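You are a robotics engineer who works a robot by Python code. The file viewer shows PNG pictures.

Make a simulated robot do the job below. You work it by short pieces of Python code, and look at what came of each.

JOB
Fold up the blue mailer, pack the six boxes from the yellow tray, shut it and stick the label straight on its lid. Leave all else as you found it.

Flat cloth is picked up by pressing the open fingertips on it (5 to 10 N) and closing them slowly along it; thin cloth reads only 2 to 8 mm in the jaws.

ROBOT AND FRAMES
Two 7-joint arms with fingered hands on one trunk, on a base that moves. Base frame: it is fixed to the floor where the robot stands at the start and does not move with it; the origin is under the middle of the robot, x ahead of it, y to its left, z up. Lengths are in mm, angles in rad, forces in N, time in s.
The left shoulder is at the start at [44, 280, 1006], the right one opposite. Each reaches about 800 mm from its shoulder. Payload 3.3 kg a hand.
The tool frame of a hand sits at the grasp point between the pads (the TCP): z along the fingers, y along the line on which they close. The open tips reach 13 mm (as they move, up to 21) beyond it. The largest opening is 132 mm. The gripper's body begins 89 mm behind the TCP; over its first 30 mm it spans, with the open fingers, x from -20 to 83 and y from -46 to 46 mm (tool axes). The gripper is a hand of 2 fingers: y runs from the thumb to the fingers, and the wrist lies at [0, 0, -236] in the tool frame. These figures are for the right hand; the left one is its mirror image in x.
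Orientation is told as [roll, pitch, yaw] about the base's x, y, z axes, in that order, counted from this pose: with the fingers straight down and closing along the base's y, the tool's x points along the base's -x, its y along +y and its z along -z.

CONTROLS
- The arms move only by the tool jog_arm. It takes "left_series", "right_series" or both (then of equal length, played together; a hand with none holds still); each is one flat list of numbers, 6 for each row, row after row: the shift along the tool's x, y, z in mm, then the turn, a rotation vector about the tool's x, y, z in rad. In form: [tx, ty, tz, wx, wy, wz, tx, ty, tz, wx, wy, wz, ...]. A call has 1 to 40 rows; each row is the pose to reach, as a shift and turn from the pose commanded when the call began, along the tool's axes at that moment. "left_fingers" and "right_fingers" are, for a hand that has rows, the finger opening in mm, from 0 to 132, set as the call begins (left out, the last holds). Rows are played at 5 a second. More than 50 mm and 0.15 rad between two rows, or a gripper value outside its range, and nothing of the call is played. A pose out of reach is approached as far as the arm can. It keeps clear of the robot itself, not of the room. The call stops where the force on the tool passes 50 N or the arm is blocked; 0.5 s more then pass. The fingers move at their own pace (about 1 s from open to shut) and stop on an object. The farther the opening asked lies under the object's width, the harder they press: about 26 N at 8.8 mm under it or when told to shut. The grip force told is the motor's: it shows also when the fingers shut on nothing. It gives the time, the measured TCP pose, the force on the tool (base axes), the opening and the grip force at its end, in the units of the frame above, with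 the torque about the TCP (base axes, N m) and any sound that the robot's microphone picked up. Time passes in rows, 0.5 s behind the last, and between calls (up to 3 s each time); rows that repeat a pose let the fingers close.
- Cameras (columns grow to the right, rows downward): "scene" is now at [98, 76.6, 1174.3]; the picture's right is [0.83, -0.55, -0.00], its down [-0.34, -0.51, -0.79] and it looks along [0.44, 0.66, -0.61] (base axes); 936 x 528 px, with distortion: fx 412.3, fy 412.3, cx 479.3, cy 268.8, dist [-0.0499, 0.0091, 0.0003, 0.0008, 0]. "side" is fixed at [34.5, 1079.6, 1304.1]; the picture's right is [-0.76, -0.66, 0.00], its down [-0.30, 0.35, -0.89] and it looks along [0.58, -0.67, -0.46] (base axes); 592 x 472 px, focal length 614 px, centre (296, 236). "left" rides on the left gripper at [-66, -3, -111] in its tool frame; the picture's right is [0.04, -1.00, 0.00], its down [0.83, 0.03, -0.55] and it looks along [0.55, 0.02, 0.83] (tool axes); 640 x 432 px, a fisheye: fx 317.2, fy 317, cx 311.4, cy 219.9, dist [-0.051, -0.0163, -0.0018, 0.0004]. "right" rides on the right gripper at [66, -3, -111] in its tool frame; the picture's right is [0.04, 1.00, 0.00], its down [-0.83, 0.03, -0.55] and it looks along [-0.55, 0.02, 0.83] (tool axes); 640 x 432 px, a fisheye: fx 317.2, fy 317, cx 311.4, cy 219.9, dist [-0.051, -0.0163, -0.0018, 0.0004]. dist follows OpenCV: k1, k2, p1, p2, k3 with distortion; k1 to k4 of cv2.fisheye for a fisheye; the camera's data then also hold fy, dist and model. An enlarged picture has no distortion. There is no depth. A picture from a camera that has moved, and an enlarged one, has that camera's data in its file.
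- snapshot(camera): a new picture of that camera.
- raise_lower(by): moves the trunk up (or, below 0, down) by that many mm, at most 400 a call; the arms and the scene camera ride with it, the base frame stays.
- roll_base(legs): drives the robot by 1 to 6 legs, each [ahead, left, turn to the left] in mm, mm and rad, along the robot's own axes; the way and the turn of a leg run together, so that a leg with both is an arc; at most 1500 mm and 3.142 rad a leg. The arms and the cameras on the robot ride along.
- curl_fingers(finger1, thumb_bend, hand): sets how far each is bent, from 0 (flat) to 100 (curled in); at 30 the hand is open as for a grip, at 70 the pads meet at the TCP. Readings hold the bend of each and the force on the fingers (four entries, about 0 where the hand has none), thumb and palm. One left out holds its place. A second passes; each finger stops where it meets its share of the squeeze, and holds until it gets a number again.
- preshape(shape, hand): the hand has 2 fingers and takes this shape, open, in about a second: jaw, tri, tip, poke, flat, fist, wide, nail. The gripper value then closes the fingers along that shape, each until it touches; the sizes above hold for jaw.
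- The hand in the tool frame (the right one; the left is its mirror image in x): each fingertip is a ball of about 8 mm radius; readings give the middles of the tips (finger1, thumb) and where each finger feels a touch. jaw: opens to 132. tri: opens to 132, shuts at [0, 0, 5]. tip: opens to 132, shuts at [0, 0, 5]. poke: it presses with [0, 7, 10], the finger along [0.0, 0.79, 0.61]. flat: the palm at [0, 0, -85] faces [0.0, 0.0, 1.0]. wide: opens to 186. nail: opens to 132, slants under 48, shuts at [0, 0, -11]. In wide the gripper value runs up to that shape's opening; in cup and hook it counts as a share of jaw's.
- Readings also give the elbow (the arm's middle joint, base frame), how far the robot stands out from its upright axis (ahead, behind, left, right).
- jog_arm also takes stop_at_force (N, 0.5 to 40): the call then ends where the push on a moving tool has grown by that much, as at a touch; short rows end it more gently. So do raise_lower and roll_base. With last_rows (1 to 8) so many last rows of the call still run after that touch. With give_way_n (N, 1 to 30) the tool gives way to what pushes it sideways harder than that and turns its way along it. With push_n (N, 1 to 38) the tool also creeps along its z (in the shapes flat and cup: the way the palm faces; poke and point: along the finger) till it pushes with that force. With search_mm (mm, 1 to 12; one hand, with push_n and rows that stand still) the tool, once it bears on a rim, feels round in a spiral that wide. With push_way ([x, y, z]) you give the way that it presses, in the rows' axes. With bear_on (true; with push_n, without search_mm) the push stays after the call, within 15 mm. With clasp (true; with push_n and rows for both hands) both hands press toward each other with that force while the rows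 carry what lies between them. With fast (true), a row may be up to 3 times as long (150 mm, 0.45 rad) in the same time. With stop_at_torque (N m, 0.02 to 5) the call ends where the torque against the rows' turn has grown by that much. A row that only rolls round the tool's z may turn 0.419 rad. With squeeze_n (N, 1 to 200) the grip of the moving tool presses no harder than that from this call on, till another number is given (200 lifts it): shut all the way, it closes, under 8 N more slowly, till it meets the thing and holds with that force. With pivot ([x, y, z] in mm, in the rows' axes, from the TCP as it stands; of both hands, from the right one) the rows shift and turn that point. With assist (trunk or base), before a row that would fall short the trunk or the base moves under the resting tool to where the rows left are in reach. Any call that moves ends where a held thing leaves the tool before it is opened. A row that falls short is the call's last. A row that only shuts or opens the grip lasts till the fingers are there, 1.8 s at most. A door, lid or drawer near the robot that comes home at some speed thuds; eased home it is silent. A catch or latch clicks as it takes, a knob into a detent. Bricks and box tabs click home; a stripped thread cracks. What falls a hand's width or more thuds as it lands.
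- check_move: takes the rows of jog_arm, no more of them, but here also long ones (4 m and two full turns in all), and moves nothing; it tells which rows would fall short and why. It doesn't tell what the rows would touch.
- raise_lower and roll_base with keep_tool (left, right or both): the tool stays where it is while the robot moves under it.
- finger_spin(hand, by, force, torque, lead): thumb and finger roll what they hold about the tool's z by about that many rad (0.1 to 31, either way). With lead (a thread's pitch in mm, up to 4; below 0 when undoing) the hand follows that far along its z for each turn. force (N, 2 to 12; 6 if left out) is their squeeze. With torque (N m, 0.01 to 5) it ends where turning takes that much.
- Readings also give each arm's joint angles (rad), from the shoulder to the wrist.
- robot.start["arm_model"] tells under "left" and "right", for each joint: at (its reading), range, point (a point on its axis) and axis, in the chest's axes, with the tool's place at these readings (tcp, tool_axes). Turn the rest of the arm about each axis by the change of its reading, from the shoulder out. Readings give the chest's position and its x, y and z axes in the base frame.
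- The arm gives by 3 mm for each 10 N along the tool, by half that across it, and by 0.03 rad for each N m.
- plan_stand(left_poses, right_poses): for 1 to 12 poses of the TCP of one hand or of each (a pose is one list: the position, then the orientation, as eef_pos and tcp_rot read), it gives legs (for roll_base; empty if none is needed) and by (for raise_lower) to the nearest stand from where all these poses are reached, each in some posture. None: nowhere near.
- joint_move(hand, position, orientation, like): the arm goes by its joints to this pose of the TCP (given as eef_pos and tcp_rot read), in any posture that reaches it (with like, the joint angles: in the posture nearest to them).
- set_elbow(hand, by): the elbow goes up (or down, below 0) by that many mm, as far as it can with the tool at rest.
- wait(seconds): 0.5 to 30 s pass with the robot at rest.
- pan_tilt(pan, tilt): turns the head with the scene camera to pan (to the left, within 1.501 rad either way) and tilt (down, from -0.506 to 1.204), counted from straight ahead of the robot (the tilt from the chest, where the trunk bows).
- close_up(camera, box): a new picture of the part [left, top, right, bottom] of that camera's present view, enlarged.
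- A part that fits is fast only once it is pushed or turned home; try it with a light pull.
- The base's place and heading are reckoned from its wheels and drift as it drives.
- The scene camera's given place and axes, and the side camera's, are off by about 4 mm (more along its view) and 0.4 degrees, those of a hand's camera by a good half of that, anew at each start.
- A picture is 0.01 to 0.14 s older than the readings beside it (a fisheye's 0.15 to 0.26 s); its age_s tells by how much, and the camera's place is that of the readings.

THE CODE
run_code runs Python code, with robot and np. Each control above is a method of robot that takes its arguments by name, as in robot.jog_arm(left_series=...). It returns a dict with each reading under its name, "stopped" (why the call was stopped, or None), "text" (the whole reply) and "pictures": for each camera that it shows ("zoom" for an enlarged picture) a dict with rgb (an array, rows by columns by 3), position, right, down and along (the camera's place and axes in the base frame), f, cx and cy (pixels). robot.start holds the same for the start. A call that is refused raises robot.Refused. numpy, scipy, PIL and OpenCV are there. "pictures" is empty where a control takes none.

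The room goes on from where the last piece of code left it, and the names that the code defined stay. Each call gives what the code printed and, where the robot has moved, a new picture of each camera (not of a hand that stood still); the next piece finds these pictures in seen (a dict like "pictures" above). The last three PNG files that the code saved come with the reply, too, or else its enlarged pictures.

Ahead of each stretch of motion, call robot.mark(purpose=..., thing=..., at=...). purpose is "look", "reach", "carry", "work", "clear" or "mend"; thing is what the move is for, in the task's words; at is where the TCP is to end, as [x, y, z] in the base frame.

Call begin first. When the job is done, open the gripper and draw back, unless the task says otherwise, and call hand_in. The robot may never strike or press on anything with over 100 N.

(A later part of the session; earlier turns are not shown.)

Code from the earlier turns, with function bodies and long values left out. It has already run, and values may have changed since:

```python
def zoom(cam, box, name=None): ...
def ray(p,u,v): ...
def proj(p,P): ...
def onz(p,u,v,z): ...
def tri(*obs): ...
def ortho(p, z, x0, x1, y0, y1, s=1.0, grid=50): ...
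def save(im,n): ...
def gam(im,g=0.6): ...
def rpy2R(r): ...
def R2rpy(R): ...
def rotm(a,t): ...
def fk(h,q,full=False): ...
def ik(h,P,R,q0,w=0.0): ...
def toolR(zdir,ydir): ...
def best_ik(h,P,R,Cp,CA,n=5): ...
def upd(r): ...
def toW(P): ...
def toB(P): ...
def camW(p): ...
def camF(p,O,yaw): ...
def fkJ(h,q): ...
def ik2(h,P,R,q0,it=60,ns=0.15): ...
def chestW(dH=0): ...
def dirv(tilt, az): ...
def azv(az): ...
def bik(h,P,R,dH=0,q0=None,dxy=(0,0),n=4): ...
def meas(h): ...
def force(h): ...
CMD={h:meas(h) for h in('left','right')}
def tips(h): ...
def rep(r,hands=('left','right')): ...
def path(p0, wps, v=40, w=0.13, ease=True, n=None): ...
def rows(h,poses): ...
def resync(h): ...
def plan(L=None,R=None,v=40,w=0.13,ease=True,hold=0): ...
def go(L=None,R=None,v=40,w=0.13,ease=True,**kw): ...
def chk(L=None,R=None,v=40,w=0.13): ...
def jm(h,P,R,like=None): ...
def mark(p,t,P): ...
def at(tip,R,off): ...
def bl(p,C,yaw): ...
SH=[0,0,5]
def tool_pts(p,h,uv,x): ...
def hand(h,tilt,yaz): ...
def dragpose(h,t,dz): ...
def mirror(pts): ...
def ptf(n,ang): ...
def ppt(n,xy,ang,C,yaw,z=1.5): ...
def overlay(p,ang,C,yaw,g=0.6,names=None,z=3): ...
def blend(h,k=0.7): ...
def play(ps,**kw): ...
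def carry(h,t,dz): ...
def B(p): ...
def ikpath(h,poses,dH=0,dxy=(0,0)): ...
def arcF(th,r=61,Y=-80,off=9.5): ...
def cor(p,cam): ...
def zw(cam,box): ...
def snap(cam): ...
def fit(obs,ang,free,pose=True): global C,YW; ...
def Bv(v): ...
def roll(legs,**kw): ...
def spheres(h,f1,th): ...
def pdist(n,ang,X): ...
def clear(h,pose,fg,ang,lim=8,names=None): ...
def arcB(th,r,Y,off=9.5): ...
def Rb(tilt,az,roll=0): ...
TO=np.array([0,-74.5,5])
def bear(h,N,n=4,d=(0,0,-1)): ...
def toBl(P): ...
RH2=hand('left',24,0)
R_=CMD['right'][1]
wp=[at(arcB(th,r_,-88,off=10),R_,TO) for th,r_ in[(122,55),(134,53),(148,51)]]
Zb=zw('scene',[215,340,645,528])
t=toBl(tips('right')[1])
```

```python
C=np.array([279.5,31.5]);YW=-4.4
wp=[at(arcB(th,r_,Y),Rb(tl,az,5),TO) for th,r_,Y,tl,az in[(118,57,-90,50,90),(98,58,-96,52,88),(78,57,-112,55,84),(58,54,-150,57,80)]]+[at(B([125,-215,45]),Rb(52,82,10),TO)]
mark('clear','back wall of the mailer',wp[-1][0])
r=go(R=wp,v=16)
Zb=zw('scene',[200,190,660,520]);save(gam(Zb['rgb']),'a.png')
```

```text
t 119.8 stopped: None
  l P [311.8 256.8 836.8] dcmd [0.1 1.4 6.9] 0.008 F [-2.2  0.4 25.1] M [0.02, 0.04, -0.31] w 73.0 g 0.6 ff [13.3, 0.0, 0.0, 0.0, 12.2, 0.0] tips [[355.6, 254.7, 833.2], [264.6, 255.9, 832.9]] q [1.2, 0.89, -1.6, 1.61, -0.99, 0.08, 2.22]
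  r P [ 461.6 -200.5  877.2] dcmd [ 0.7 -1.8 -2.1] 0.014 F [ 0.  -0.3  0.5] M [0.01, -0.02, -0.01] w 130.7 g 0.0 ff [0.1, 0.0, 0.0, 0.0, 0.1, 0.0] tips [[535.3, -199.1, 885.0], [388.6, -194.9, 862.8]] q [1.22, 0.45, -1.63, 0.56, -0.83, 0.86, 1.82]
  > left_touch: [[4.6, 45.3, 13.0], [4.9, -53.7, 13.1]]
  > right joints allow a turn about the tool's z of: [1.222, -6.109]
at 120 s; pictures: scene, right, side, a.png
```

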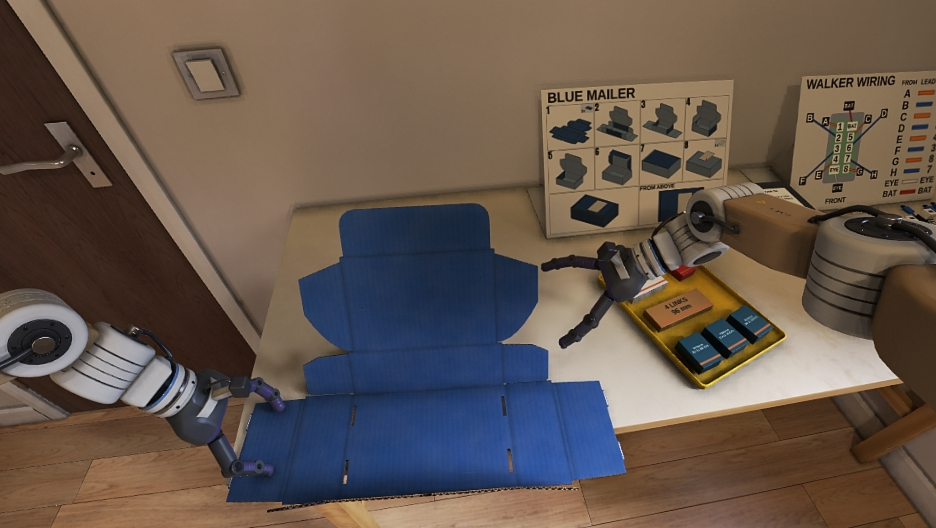

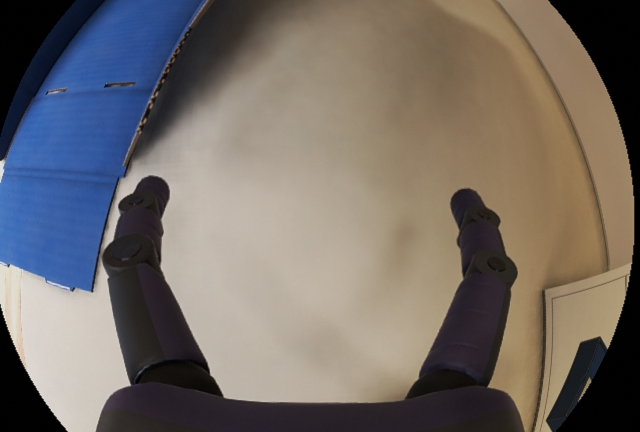

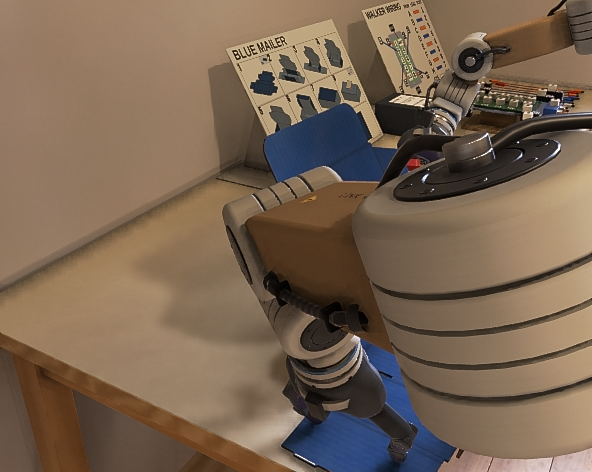

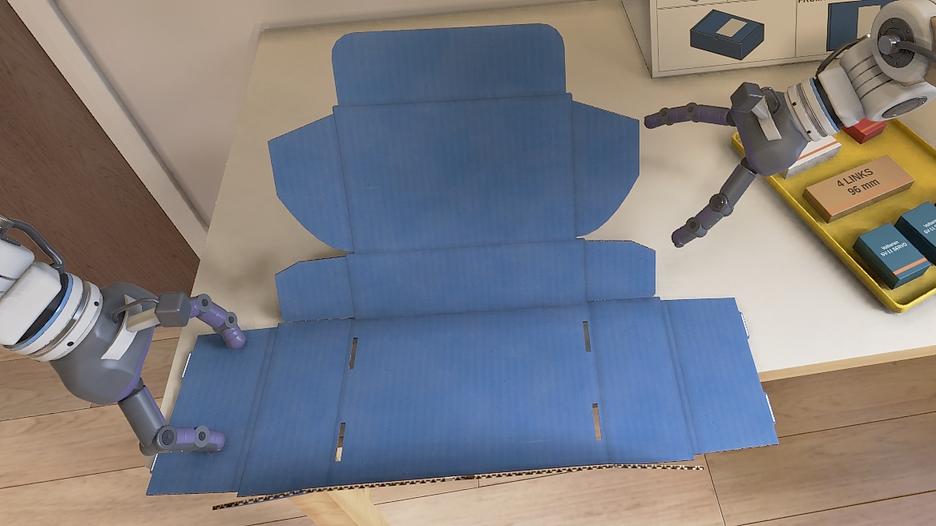

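```python
Rc=snap('right')
ANG=fit([(Zb,'inL',(70.5,271.5,3),(198,337)),(Zb,'inL',(-70.5,271.5,3),(146,494)),(Zb,'inR',(70.5,-271.5,3),(734,298)),(Zb,'inR',(-70.5,-271.5,3),(778,443)),(Zb,'base',(40.5,-114.3,3),(587,336)),(Zb,'base',(-40.5,-114.3,3),(597,421)),(Zb,'base',(40.5,114.3,3),(353,353)),(Zb,'base',(-40.5,114.3,3),(340,442)),(Zb,'back',(149.5,-114,3),(581,239)),(Zb,'back',(149.5,114,3),(351,254)),(Zb,'lid',(300,110,3),(333,107)),(Zb,'lid',(300,-110,3),(571,94)),(Zb,'bearR',(132,-189.5,3),(655,250)),(Zb,'bearL',(132,189.5,3),(276,274)),(Zb,'fearR',(-132,-189.5),(702,468)),(Zb,'fearL',(-132,189.5),(214,508)),(Zb,'front',(-149.5,117.5),(305,492)),(Zb,'front',(-149.5,-117.5),(615,466)),(Zb,'dustR',(271,-173.5,3),(638,121)),(Zb,'dustL',(271,173.5,3),(269,142))],{'front':74,'back':60},['back','lid','front','bearR','bearL','fearR','fearL','dustR','dustL'])
save(overlay(Rc,ANG,C,YW),'a.png')
```

```text
C [279.7  32. ] yaw -4.0 {'back': np.float64(57.0), 'lid': np.float64(4.3), 'front': np.float64(74.4), 'bearR': np.float64(0.4), 'bearL': np.float64(-2.3), 'fearR': np.float64(-5.4), 'fearL': np.float64(-4.6), 'dustR': np.float64(0.4), 'dustL': np.float64(0.7)} res [1.7 1.4 0.2 0.5 0.4 0.6 0.4 0.4 0.8 0.9 0.5 1.4 0.2 0.5 1.9 0.5 1.5 0.7 1.9 1.8]
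at 120 s; pictures: a.png
```

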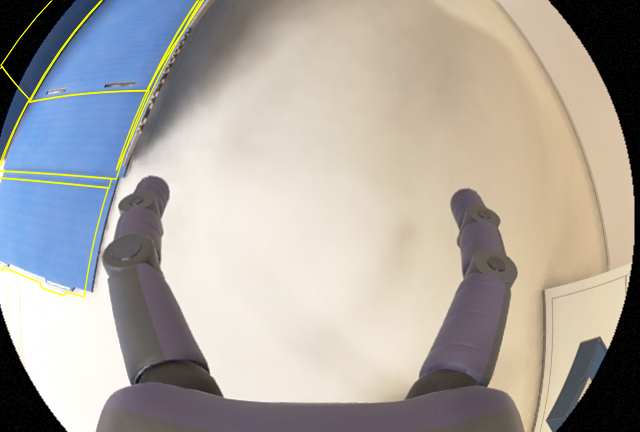

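```python
C=C+[1.5,-1]
ANG.update(back=59,lid=2)
def earpt(n,th,e,a=56,b=22,off=8.5):
    sx=1 if n[0]=='b' else -1;sy=1 if n[-1]=='L' else -1
    return ppt(n,(sx*(77+b),sy*(117.5+a)),{'back':th,'front':th,n:e},C,YW,z=-off)
RE=toolR(dirv(42,85),azv(85))
RH=toolR(dirv(34,-72),azv(10))
ph=B([18,0,13.5])
EB=[(58,-10,60,20),(88,5,58,22),(85,30,57,22),(72,60,56,22),(60,90,56,22),(54,120,56,22),(52,152,56,22)]
for th,e,a,b in EB:
    po=at(earpt('bearR',th,e,a,b),RE,SH);print(e,toBl(po[0]),clear('right',po,('shut','shut'),{**ANG,'back':th,'bearR':e},3))
print(clear('left',at(ph,RH,SH),('shut','shut'),{**ANG,'back':90,'front':95},10))
st=B([128,-182,26])
P,R=meas('left');PR,RR_=CMD['right']
psn=plan(L=[(P+[0,8,16],R,10),at(B([17,150,50]),RH2,SH),at(B([16,40,45]),RH,SH),at(ph+[0,0,14],RH,SH),at(ph+[0,0,2],RH,SH)+(8,)],R=[(PR+[-20,-5,12],Rb(48,84,35)),at(B([135,-205,65]),RE,SH),at(st,RE,SH)+(14,)],v=25)
print(len(psn['left']));ikpath('left',psn['left'][-1:]);ikpath('right',psn['right'][-1:])
for i in range(0,len(psn['right']),2): print(i,clear('right',psn['right'][i],('open','open') if i<6 else ('half','half') if i<11 else ('shut','shut'),ANG,6),clear('left',psn['left'][i],('half','half'),ANG,3))
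```

```text
-10 [ 104.7 -178.2   11.4] {'f1_1/bearR': (-5, 'i'), 'f1_2/bearR': (-8, 'o'), 'th_2/bearR': (-2, 'o'), 'th_2/table': -3}
5 [  82.6 -179.5   27. ] {'f1_1/bearR': (-2, 'o'), 'f1_2/bearR': (0, 'o'), 'th_2/bearR': (1, 'o')}
30 [  59.1 -175.2   28.9] {'f1_1/bearR': (-2, 'o'), 'f1_2/bearR': (-1, 'o'), 'th_2/bearR': (3, 'o')}
60 [  42.4 -157.5   39.6] {'f1_1/bearR': (-4, 'o'), 'f1_2/bearR': (-3, 'o')}
90 [  39.4 -130.8   52.3] {'f1_1/bearR': (2, 'o'), 'f1_2/bearR': (-3, 'o')}
120 [  46.6 -101.5   54.5] {'f1_2/bearR': (-1, 'o')}
152 [ 62.8 -76.1  44.2] {'f1_2/bearR': (1, 'o'), 'th_2/bearR': (1, 'o')}
{'f1_2/base': (3, 'i'), 'th_2/base': (3, 'i'), 'th_2/table': 6}
17
   [298.  32. 841.] [0.89, 0.48, -1.33, 1.75, -0.89, -0.46, 2.6] e 0.0 m 0.40 elb [ 175.  386. 1099.] wr [ 257.  158. 1037.]
   [ 396. -163.  851.] [1.27, 0.62, -1.79, 1.23, -0.61, 0.44, 0.79] e 0.0 m 0.77 elb [ 203. -432. 1180.] wr [ 382. -320. 1026.]
0 {} {'f1_2/inL': (-3, 'i'), 'th_2/inL': (-3, 'i'), 'th_2/table': -1}
2 {} {}
4 {} {}
6 {} {}
8 {} {}
10 {} {}
12 {} {}
14 {} {}
16 {} {'th_2/base': (2, 'i')}
at 120 s; pictures: none, as the robot has not moved
```

```python
mark('reach','right back ear of the mailer',st)
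play(psn,lf=0,rf=0,quiet=True)
mark('work','base of the mailer',ph)
r=bear('left',22)
Zb=zw('scene',[200,190,660,520]);save(overlay(Zb,ANG,C,YW,names=['base','bearR','fearR','inR','inL']),'a.png')
```

```text
t 122.5 stopped: None
  l P [305.3 267.1 837.1] dcmd [-1.3  1.4  6.3] 0.000 F [-9.   0.7 22.8] M [0.0, 0.36, -0.03] w 0.0 g 16.0 ff [0.0, 0.0, 0.0, 0.0, 30.2, 0.1] tips [[306.9, 265.6, 833.9], [296.0, 265.4, 834.1]] q [1.19, 0.91, -1.59, 1.61, -1.01, 0.09, 2.21]
  r P [ 452.7 -203.7  886.2] dcmd [-1.7 -0.2  1.1] 0.001 F [-0.7 -0.8  0.1] M [0.02, -0.02, 0.0] w 74.9 g 0.0 ff [0.1, 0.1, 0.0, 0.1, 0.1, 0.0] tips [[489.9, -195.0, 893.2], [396.9, -206.3, 866.1]] q [1.25, 0.5, -1.64, 0.68, -0.84, 0.81, 1.66]
  > left_touch: [-, [4.1, -8.8, 10.9]]
  > left joints allow a turn about the tool's z of: [5.411, -0.873]
at 123 s; pictures: scene, right, left, side, a.png
```

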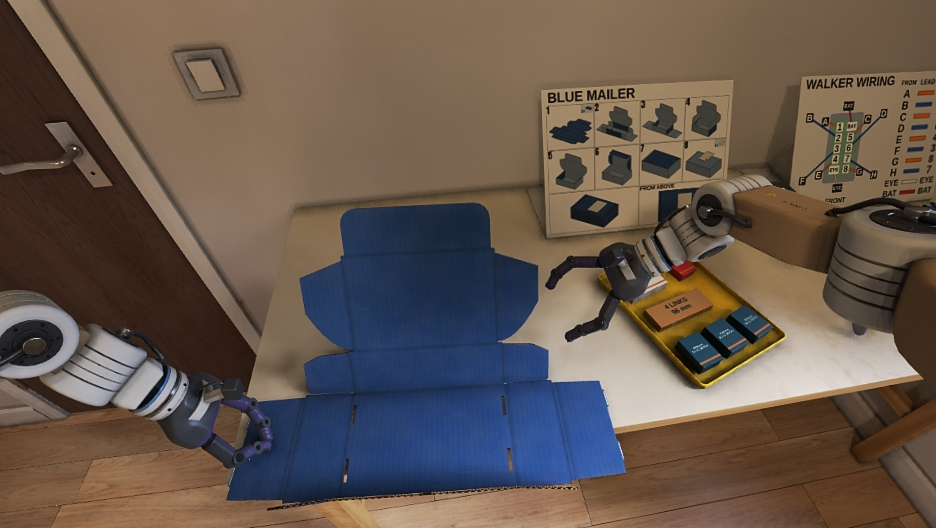

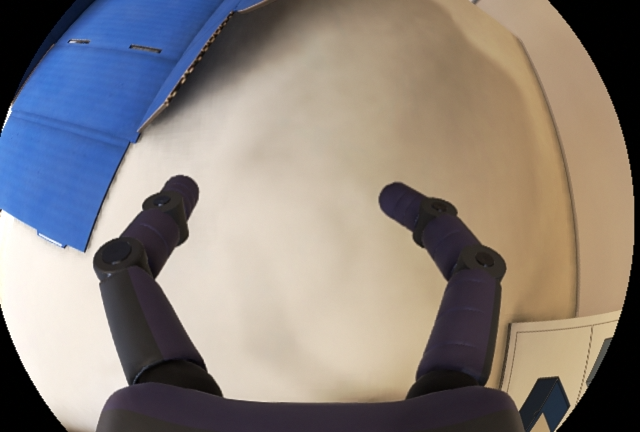

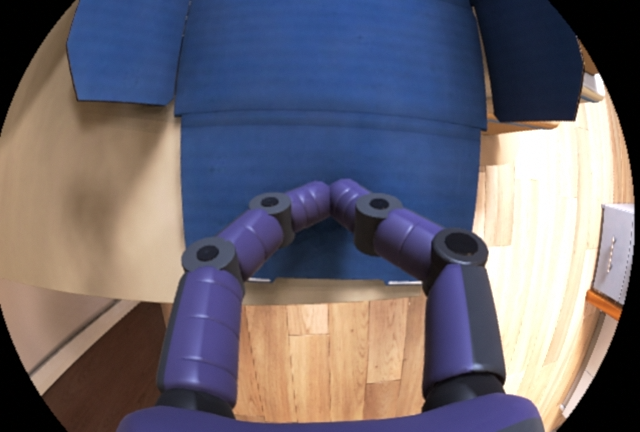

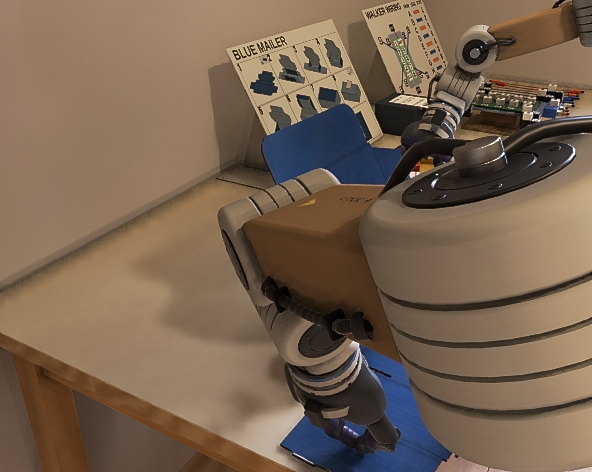

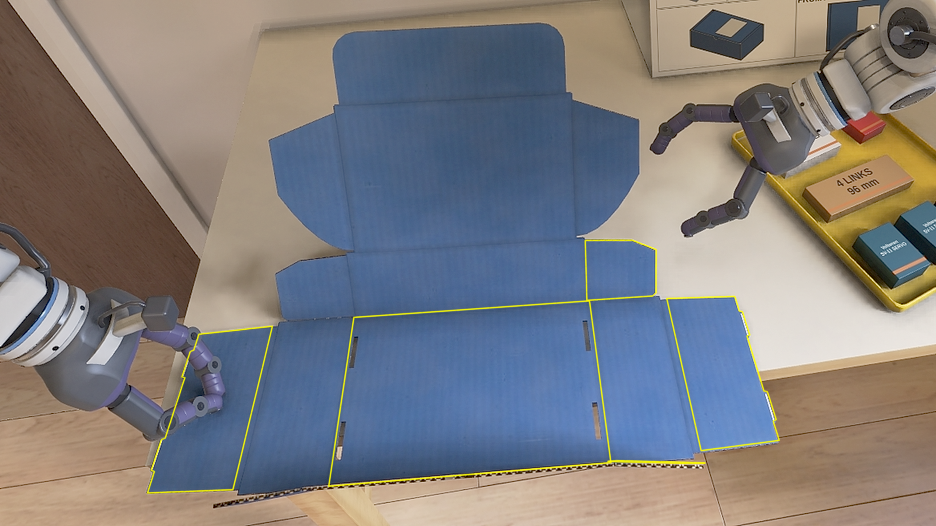

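```python
_play2=play
class Halt(Exception): pass
def play(ps,**kw):
    r=_play2(ps,**kw)
    if r['stopped'] and not any(k in kw for k in('stop_at_force','stop_at_torque')):
        if kw.get('quiet'): rep(r)
        raise Halt(r['stopped'])
    return r
P,R=meas('left');PR,RR_=CMD['right']
psn=plan(L=[(P+[0,2,16],R,10),at(B([17,150,50]),RH2,SH),at(B([16,40,45]),RH,SH),at(ph+[0,0,14],RH,SH),at(ph+[0,0,2],RH,SH)+(8,)],R=[at(B([135,-205,65]),RE,SH),at(st,RE,SH)+(14,)],v=28)
mark('reach','right back ear of the mailer',st)
play(psn,rf=0,quiet=True)
mark('work','base of the mailer',ph)
r=bear('left',22)
Zb=zw('scene',[200,190,660,520]);save(overlay(Zb,ANG,C,YW,names=['base','bearR','fearR','inR','inL']),'a.png')
```

```text
t 128.3 stopped: None
  l P [298.5  31.7 835.4] dcmd [-1.4  2.   6. ] 0.000 F [-5.8  2.3 22.6] M [-0.1, 0.25, -0.09] w 0.0 g 16.0 ff [0.0, 0.0, 0.0, 0.1, 39.2, 0.0] tips [[302.1, 30.4, 831.8], [291.9, 28.3, 832.4]] q [1.01, 0.49, -1.54, 1.77, -0.74, -0.42, 2.67]
  r P [ 395.9 -163.5  850.2] dcmd [-0.8 -0.2  0.5] 0.003 F [ 0.4 -0.6 -0.4] M [-0.03, -0.04, 0.02] w 0.4 g 26.1 ff [0.1, 0.0, 0.0, 0.0, 0.0, 0.1] tips [[397.5, -156.9, 849.5], [395.8, -165.5, 843.9]] q [1.28, 0.64, -1.84, 1.26, -0.56, 0.44, 0.82]
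  > left_touch: [-, [2.3, -5.7, 9.3]]
  > left joints allow a turn about the tool's z of: [6.109, -0.873]
at 128 s; pictures: scene, right, left, side, a.png
```

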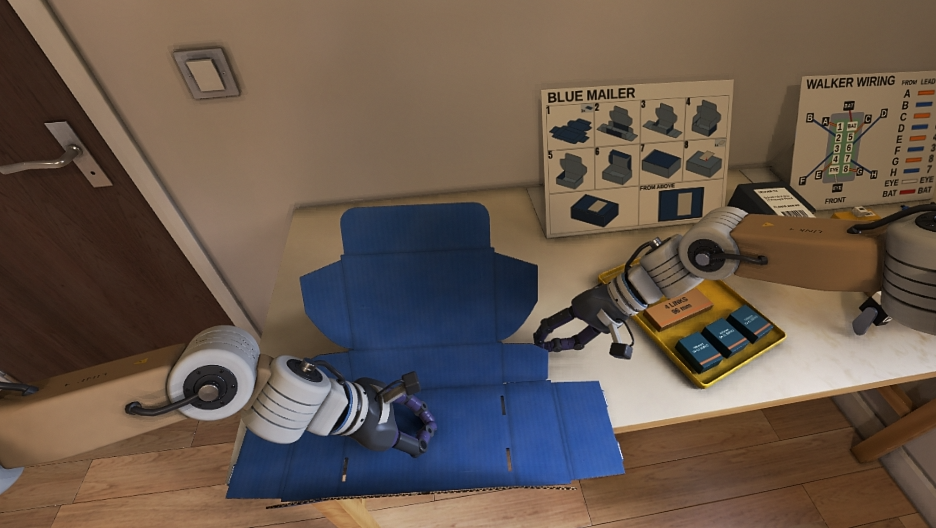

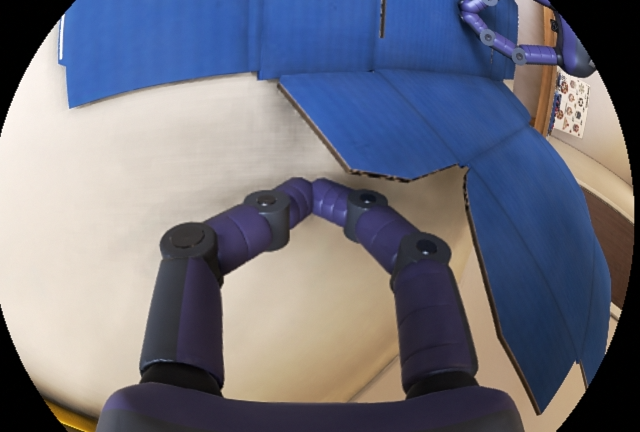

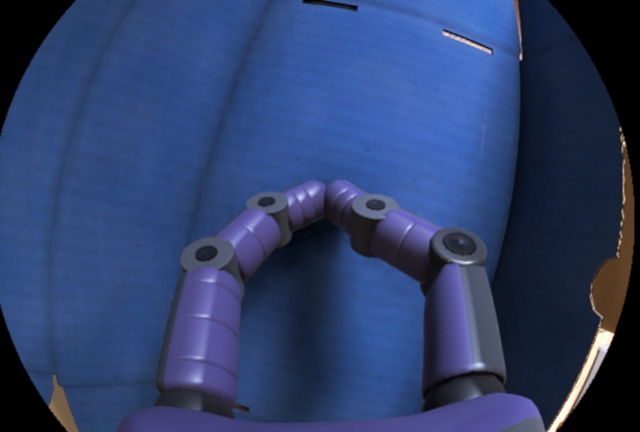

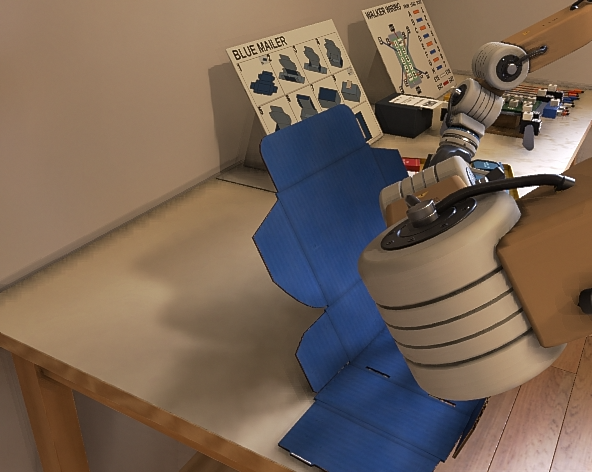

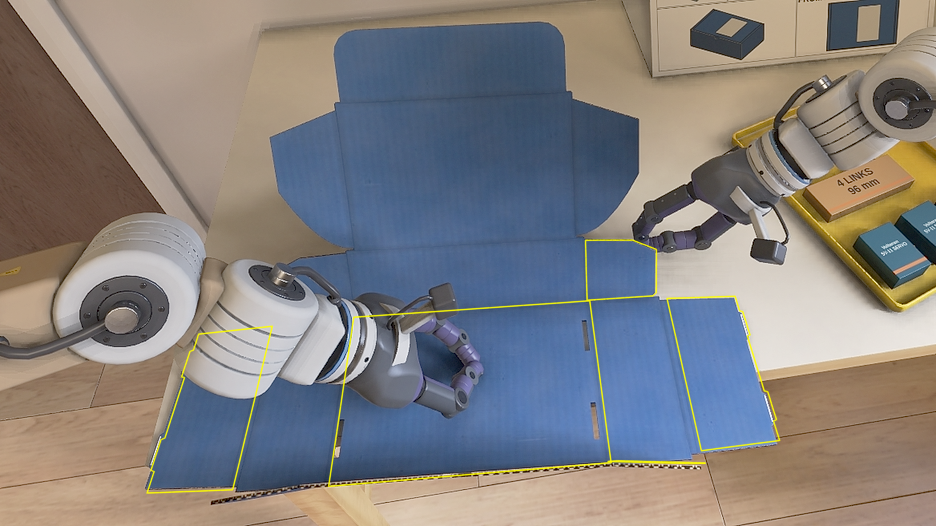

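```python
EB=[(88,5,55,22),(85,30,55,22),(74,60,55,22),(62,90,56,20),(55,120,57,20),(52,150,58,20)]
wp=[at(B([105,-174,25]),RE,SH)]+[at(earpt('bearR',th,e,a,b),RE,SH) for th,e,a,b in EB]
mark('work','right back ear of the mailer',wp[-1][0])
r=go(R=wp,v=11,hold=1)
Zb=zw('scene',[400,280,660,500]);save(gam(Zb['rgb']),'a.png')
```

```text
t 132.5 stopped: None
  l P [298.7  31.7 835.4] dcmd [-1.2  2.   6. ] 0.002 F [-6.   1.4 22. ] M [-0.05, 0.26, -0.04] w 0.0 g 16.0 ff [0.0, 0.1, 0.0, 0.0, 38.4, 0.1] tips [[302.3, 30.4, 831.8], [292.1, 28.3, 832.4]] q [1.01, 0.49, -1.54, 1.77, -0.75, -0.42, 2.67]
  r P [335.4 -48.7 865. ] dcmd [ 0.  -0.1 -0.2] 0.005 F [ 0.1 -1.1  0.1] M [-0.01, 0.01, 0.01] w 0.4 g 26.5 ff [0.0, 0.1, 0.1, 0.1, 0.1, 0.0] tips [[336.9, -42.1, 864.3], [335.3, -50.6, 858.7]] q [1.24, 0.54, -1.75, 1.6, -0.57, 0.06, 1.03]
  > left_touch: [-, [2.7, -6.1, 9.5]]
  > right joints allow a turn about the tool's z of: [2.269, -4.363]
at 132 s; pictures: scene, right, side, a.png
```

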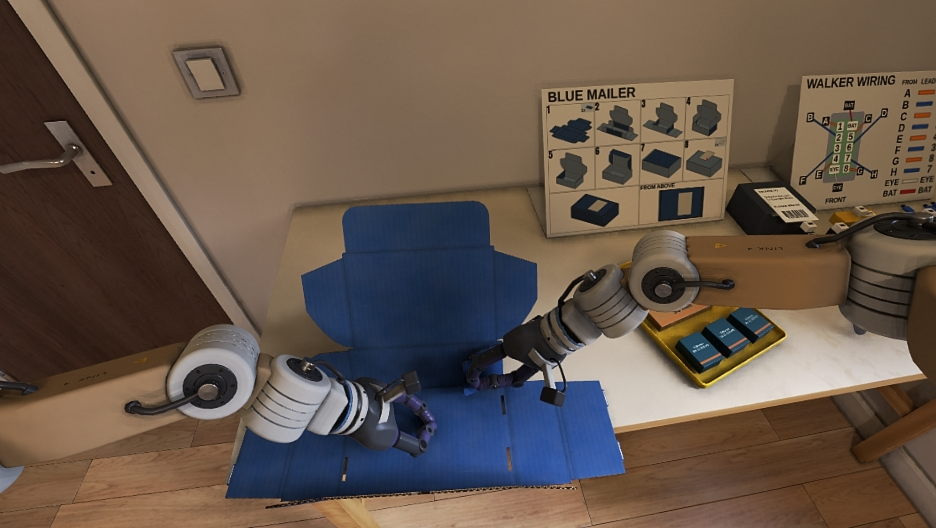

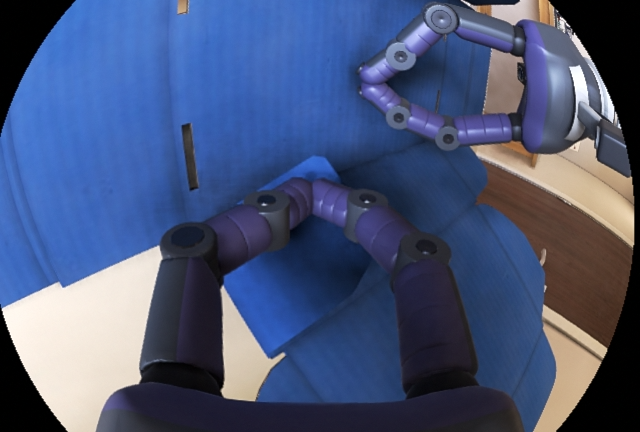

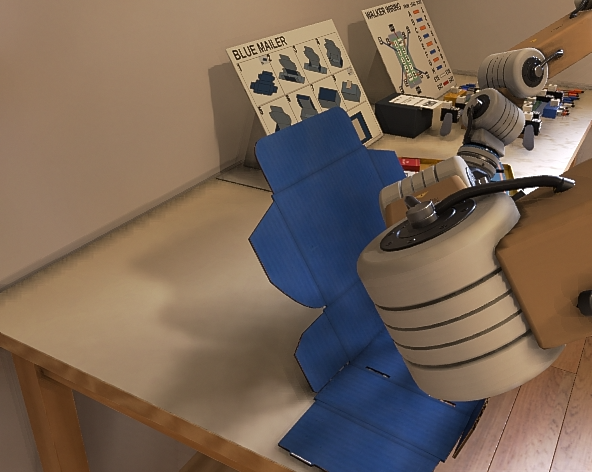

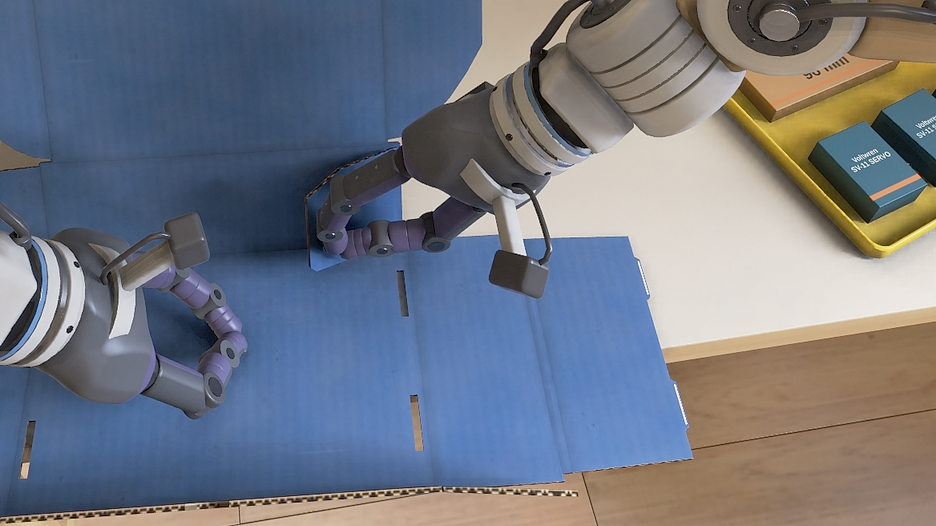

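```python
wp1=[at(earpt('bearR',55,120,58,20),RE,SH),at(B([18,-135,48]),RE,SH),at(B([0,-185,45]),RE,SH),at(B([-50,-212,38]),RE,SH),at(B([-105,-210,30]),RE,SH),at(B([-118,-192,26]),RE,SH)+(14,),at(B([-112,-175,25]),RE,SH)+(12,)]
EF=[(92,5,55,22),(92,30,55,22),(85,60,55,23),(76,90,56,22),(70,120,57,22),(67,152,58,22)]
wp2=[at(B([-98,-173,25]),RE,SH)]+[at(earpt('fearR',th,e,a,b),RE,SH) for th,e,a,b in EF]
ps1=plan(R=wp1,v=26)
print(len(ps1['right']),robot.check_move(right_series=rows('right',ps1['right']+wp2))['text'])
for p in ps1['right'][4::2]: print(toBl(p[0]).round(),clear('right',p,('shut','shut'),{**ANG,'bearR':75},6))
for (th,e,a,b),p in zip(EF,wp2[1:]): print(e,toBl(p[0]).round(),clear('right',p,('shut','shut'),{**ANG,'bearR':75,'front':th,'fearR':e},4))
```

```text
15 every row is in reach
right fingertips at the last pose, as now bent (base frame): [[257.0, 395.0, 859.0], [258.0, 387.0, 853.0]]
[  10. -163.   51.] {}
[ -14. -201.   47.] {}
[ -62. -216.   40.] {}
[-107. -212.   33.] {}
[-118. -191.   29.] {}
[-112. -178.   29.] {'f1_1/fearR': (3, 'o'), 'f1_2/fearR': (4, 'o')}
5 [ -81. -177.   27.] {'f1_1/fearR': (0, 'o'), 'f1_2/fearR': (0, 'o'), 'th_2/fearR': (1, 'o')}
30 [ -57. -173.   27.] {'f1_1/fearR': (1, 'o'), 'f1_2/fearR': (-1, 'o'), 'th_2/fearR': (3, 'o')}
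60 [ -37. -157.   32.] {'f1_1/fearR': (0, 'o'), 'f1_2/fearR': (-2, 'o')}
90 [ -28. -131.   40.] {'f1_1/fearR': (2, 'o'), 'f1_2/fearR': (-3, 'o')}
120 [ -33. -101.   44.] {'f1_2/fearR': (-2, 'o'), 'th_2/fearR': (4, 'o')}
152 [-52. -74.  40.] {'f1_2/fearR': (0, 'o'), 'th_2/fearR': (1, 'o')}
at 132 s; pictures: scene, side
```

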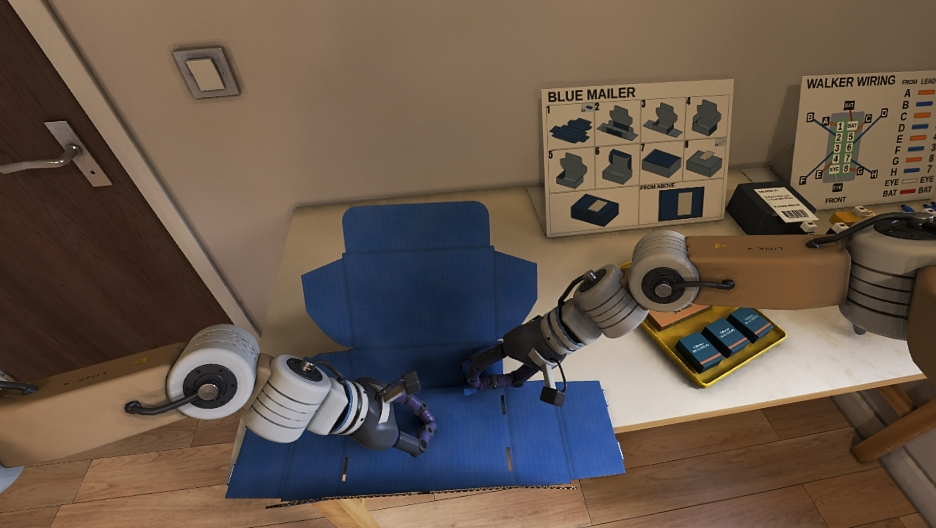

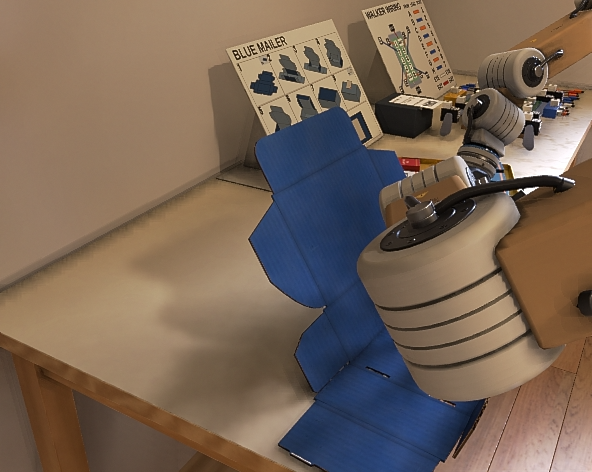

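```python
mark('reach','right front ear of the mailer',wp1[-1][0])
play(ps1,quiet=True)
mark('work','right front ear of the mailer',wp2[-1][0])
r=go(R=wp2,v=12,hold=1)
Zb=zw('scene',[400,300,660,528]);save(gam(Zb['rgb']),'a.png')
```

```text
t 140.1 stopped: None
  l P [298.9  31.6 835.4] dcmd [-1.3  1.8  5.9] 0.003 F [-5.3  0.  21.5] M [-0.09, 0.23, -0.05] w 0.0 g 15.8 ff [0.0, 0.1, 0.1, 0.1, 37.7, 0.1] tips [[302.5, 30.2, 831.8], [292.3, 28.1, 832.4]] q [1.01, 0.49, -1.54, 1.76, -0.74, -0.42, 2.67]
  r P [222.9 -39.9 861.7] dcmd [-0.8 -0.4  1.1] 0.003 F [ 0.4 -0.2  0.5] M [-0.0, -0.01, 0.0] w 0.4 g 26.2 ff [0.1, 0.0, 0.1, 0.0, 0.0, 0.1] tips [[224.4, -33.3, 861.0], [222.8, -41.8, 855.4]] q [1.13, 0.65, -1.82, 2.02, -0.47, -0.3, 1.09]
  > left_touch: [-, [3.0, -4.7, 9.3]]
  > right joints allow a turn about the tool's z of: [1.92, -4.189]
at 140 s; pictures: scene, right, side, a.png
```

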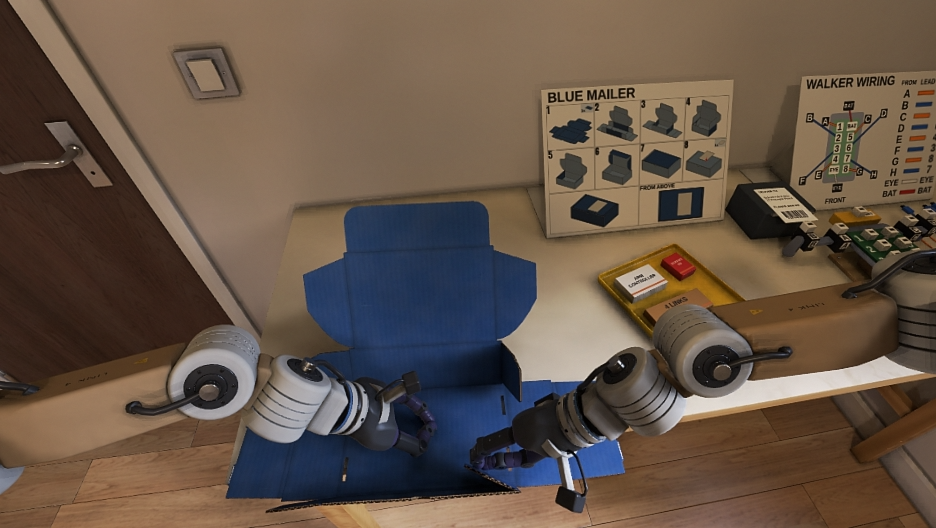

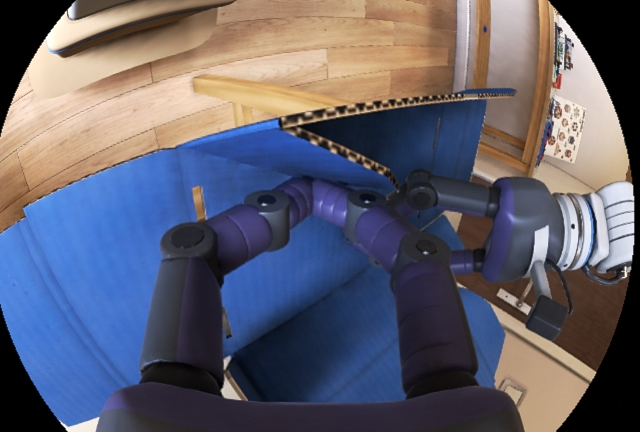

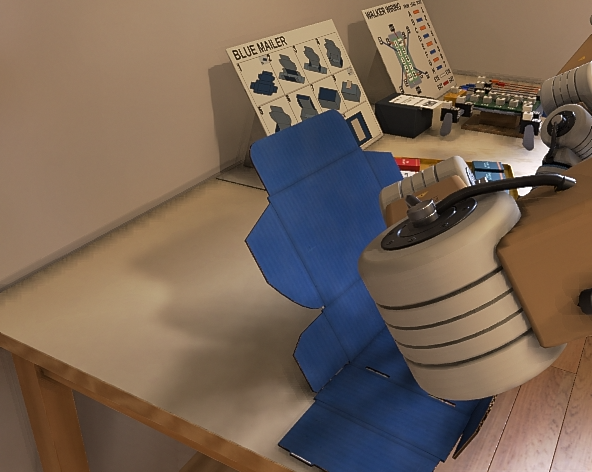

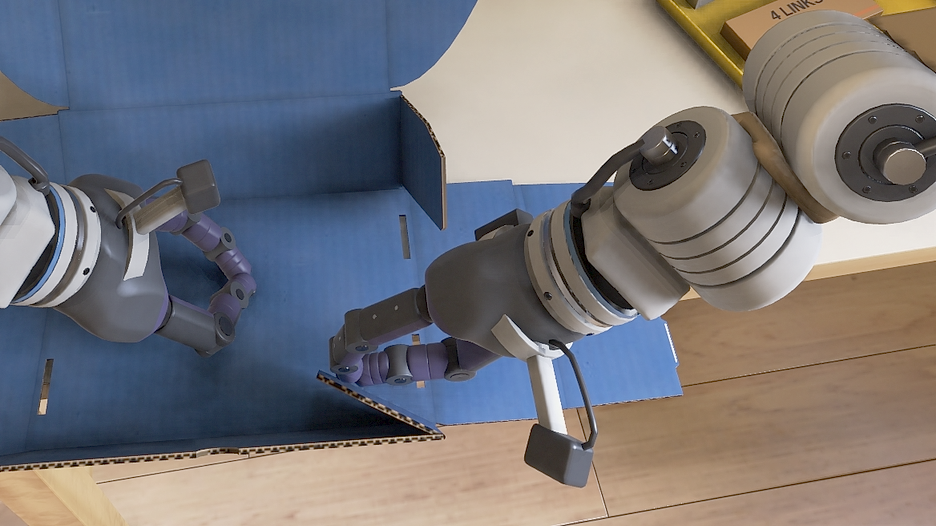

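```python
ANG.update(back=56,bearR=78,fearR=73)
LE=toolR(dirv(42,-93),azv(-93))
RHr=toolR(dirv(34,78),azv(78))
phr=B([18,18,14.5]);st=B([130,184,26])
P,R=meas('left')
psn=plan(L=[(P+[0,8,22],R,12),at(B([12,110,60]),toolR(dirv(36,-80),azv(-25)),SH),at(B([30,205,60]),toolR(dirv(40,-88),azv(-70)),SH),at(B([110,222,45]),LE,SH),at(B([132,205,30]),LE,SH)+(16,),at(st,LE,SH)+(12,)],
  R=[at(B([-25,-74,44]),RE,SH)+(10,),at(B([5,-70,48]),RE,SH)+(10,),at(B([12,-35,48]),RE,SH)+(12,),at(phr+[0,-4,18],RHr,SH)+(16,),at(phr+[0,0,2],RHr,SH)+(8,)],v=30)
print(len(psn['left']),robot.check_move(**{h+'_series':rows(h,p) for h,p in psn.items()})['text'])
def handgap(pl,pr,fl=('shut','shut'),fr=('shut','shut')):
    n1,A=spheres('left',*fl);n2,Bq=spheres('right',*fr)
    a=pl[0]+A[:,:3]@pl[1].T;b=pr[0]+Bq[:,:3]@pr[1].T
    D=np.linalg.norm(a[:,None]-b[None],axis=2)-A[:,3][:,None]-Bq[:,3][None];i,j=np.unravel_index(D.argmin(),D.shape)
    return round(D.min()),n1[i],n2[j]
for i in range(0,len(psn['right']),2): print(i,handgap(psn['left'][i],psn['right'][i]),clear('right',psn['right'][i],('shut','shut'),ANG,4),clear('left',psn['left'][i],('shut','shut'),ANG,6))
print(clear('right',at(phr,RHr,SH),('shut','shut'),{**ANG,'back':92,'front':95},12))
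```

```text
22 every row is in reach
left fingertips at the last pose, as now bent (base frame): [[410.0, 667.0, 851.0], [409.0, 676.0, 845.0]]
right fingertips at the last pose, as now bent (base frame): [[317.0, 491.0, 839.0], [317.0, 483.0, 835.0]]
0 (67, 'th_0', 'f1_2') {'th_0/fearR': (-10, 'o'), 'th_1/fearR': (-9, 'o')} {'f1_2/base': (-1, 'i'), 'th_2/base': (-2, 'i'), 'th_2/table': 1}
2 (72, 'th_1', 'f1_2') {'th_0/fearR': (-12, 'o'), 'th_1/fearR': (-10, 'o')} {}
4 (100, 'th_2', 'f1_2') {'th_0/fearR': (-9, 'i'), 'th_1/fearR': (-8, 'i')} {}
6 (155, 'th_2', 'f1_2') {'th_0/fearR': (0, 'i'), 'th_1/fearR': (2, 'i')} {}
8 (191, 'f1_2', 'f1_2') {} {}
10 (217, 'f1_2', 'f1_2') {} {}
12 (221, 'f1_2', 'f1_2') {} {}
14 (213, 'f1_2', 'f1_2') {} {}
16 (210, 'f1_2', 'f1_2') {} {}
18 (201, 'f1_2', 'f1_2') {} {}
20 (183, 'f1_2', 'f1_2') {} {}
{'f1_2/base': (7, 'i'), 'th_1/base': (12, 'i'), 'th_2/base': (1, 'i'), 'wrist/lid': (11, 'i'), 'wrist/dustR': (12, 'i'), 'th_2/table': 4}
at 140 s; pictures: scene, side
```

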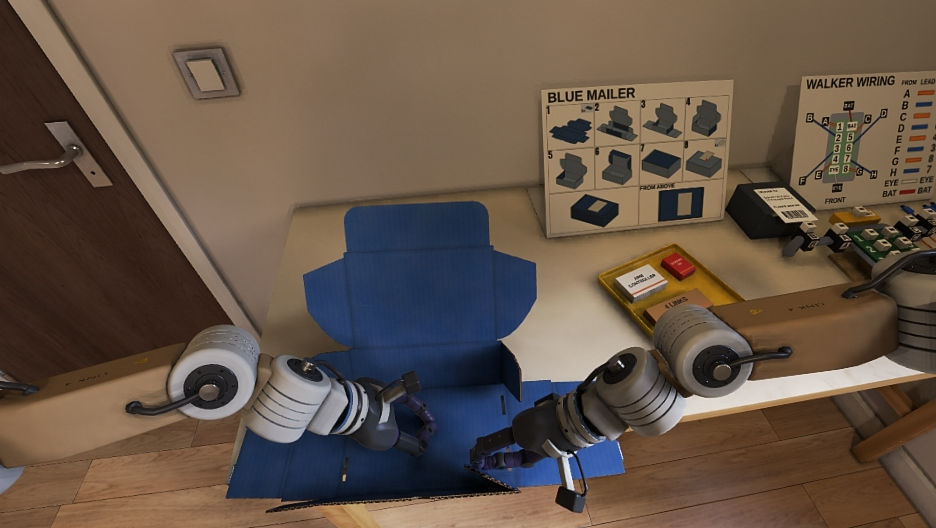

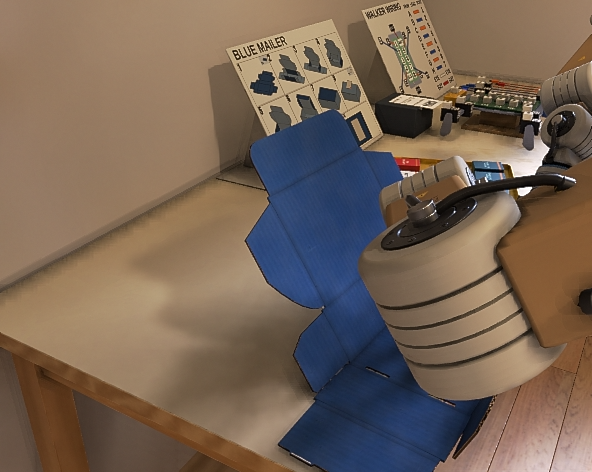

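```python
mark('clear','right front ear of the mailer',B([9,-76,48]))
print(handgap(meas('left'),at(B([9,-76,48]),RE,SH)))
go(R=[at(B([-25,-76,44]),RE,SH),at(B([9,-76,48]),RE,SH)],v=16,quiet=True)
P,R=meas('left')
psn=plan(L=[(P+[0,8,22],R,14),at(B([12,110,60]),toolR(dirv(36,-80),azv(-25)),SH),at(B([30,205,60]),toolR(dirv(40,-88),azv(-70)),SH),at(B([110,222,45]),LE,SH),at(B([132,205,30]),LE,SH)+(16,),at(st,LE,SH)+(12,)],
  R=[at(B([10,-66,49]),RE,SH)+(4,),at(B([13,-30,46]),RE,SH)+(12,),at(phr+[0,-4,18],RHr,SH)+(16,),at(phr+[0,0,2],RHr,SH)+(8,)],v=32)
mark('reach','left back ear of the mailer',st)
play(psn,quiet=True)
mark('work','base of the mailer',phr)
r=bear('right',22)
Zb=zw('scene',[200,190,660,520]);save(overlay(Zb,ANG,C,YW,names=['base','bearR','fearR','inR','inL','bearL','fearL']),'a.png')
```

```text
(65, 'cam', 'f1_0')
t 148.3 stopped: None
  l P [422.6 211.6 852.7] dcmd [-0.5 -0.4  1.4] 0.007 F [0.2 0.3 0.1] M [-0.01, 0.01, 0.03] w 0.0 g 16.1 ff [0.0, 0.0, 0.1, 0.1, 0.1, 0.0] tips [[422.8, 206.6, 851.4], [422.7, 215.1, 844.6]] q [1.32, 0.47, -1.93, 0.75, -0.75, 0.83, 0.48]
  r P [299.3  43.3 833.8] dcmd [-0.7 -2.2  5. ] 0.000 F [-2.5 -4.9 18.3] M [-0.02, 0.05, 0.03] w 0.4 g 25.5 ff [0.1, 0.0, 0.0, 0.0, 0.0, 0.0] tips [[300.8, 51.1, 831.4], [299.0, 41.9, 831.6]] q [1.17, 0.22, -1.77, 1.56, -0.64, -0.3, 1.3]
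  > right joints allow a turn about the tool's z of: [2.618, -4.712]
at 148 s; pictures: scene, right, left, side, a.png
```

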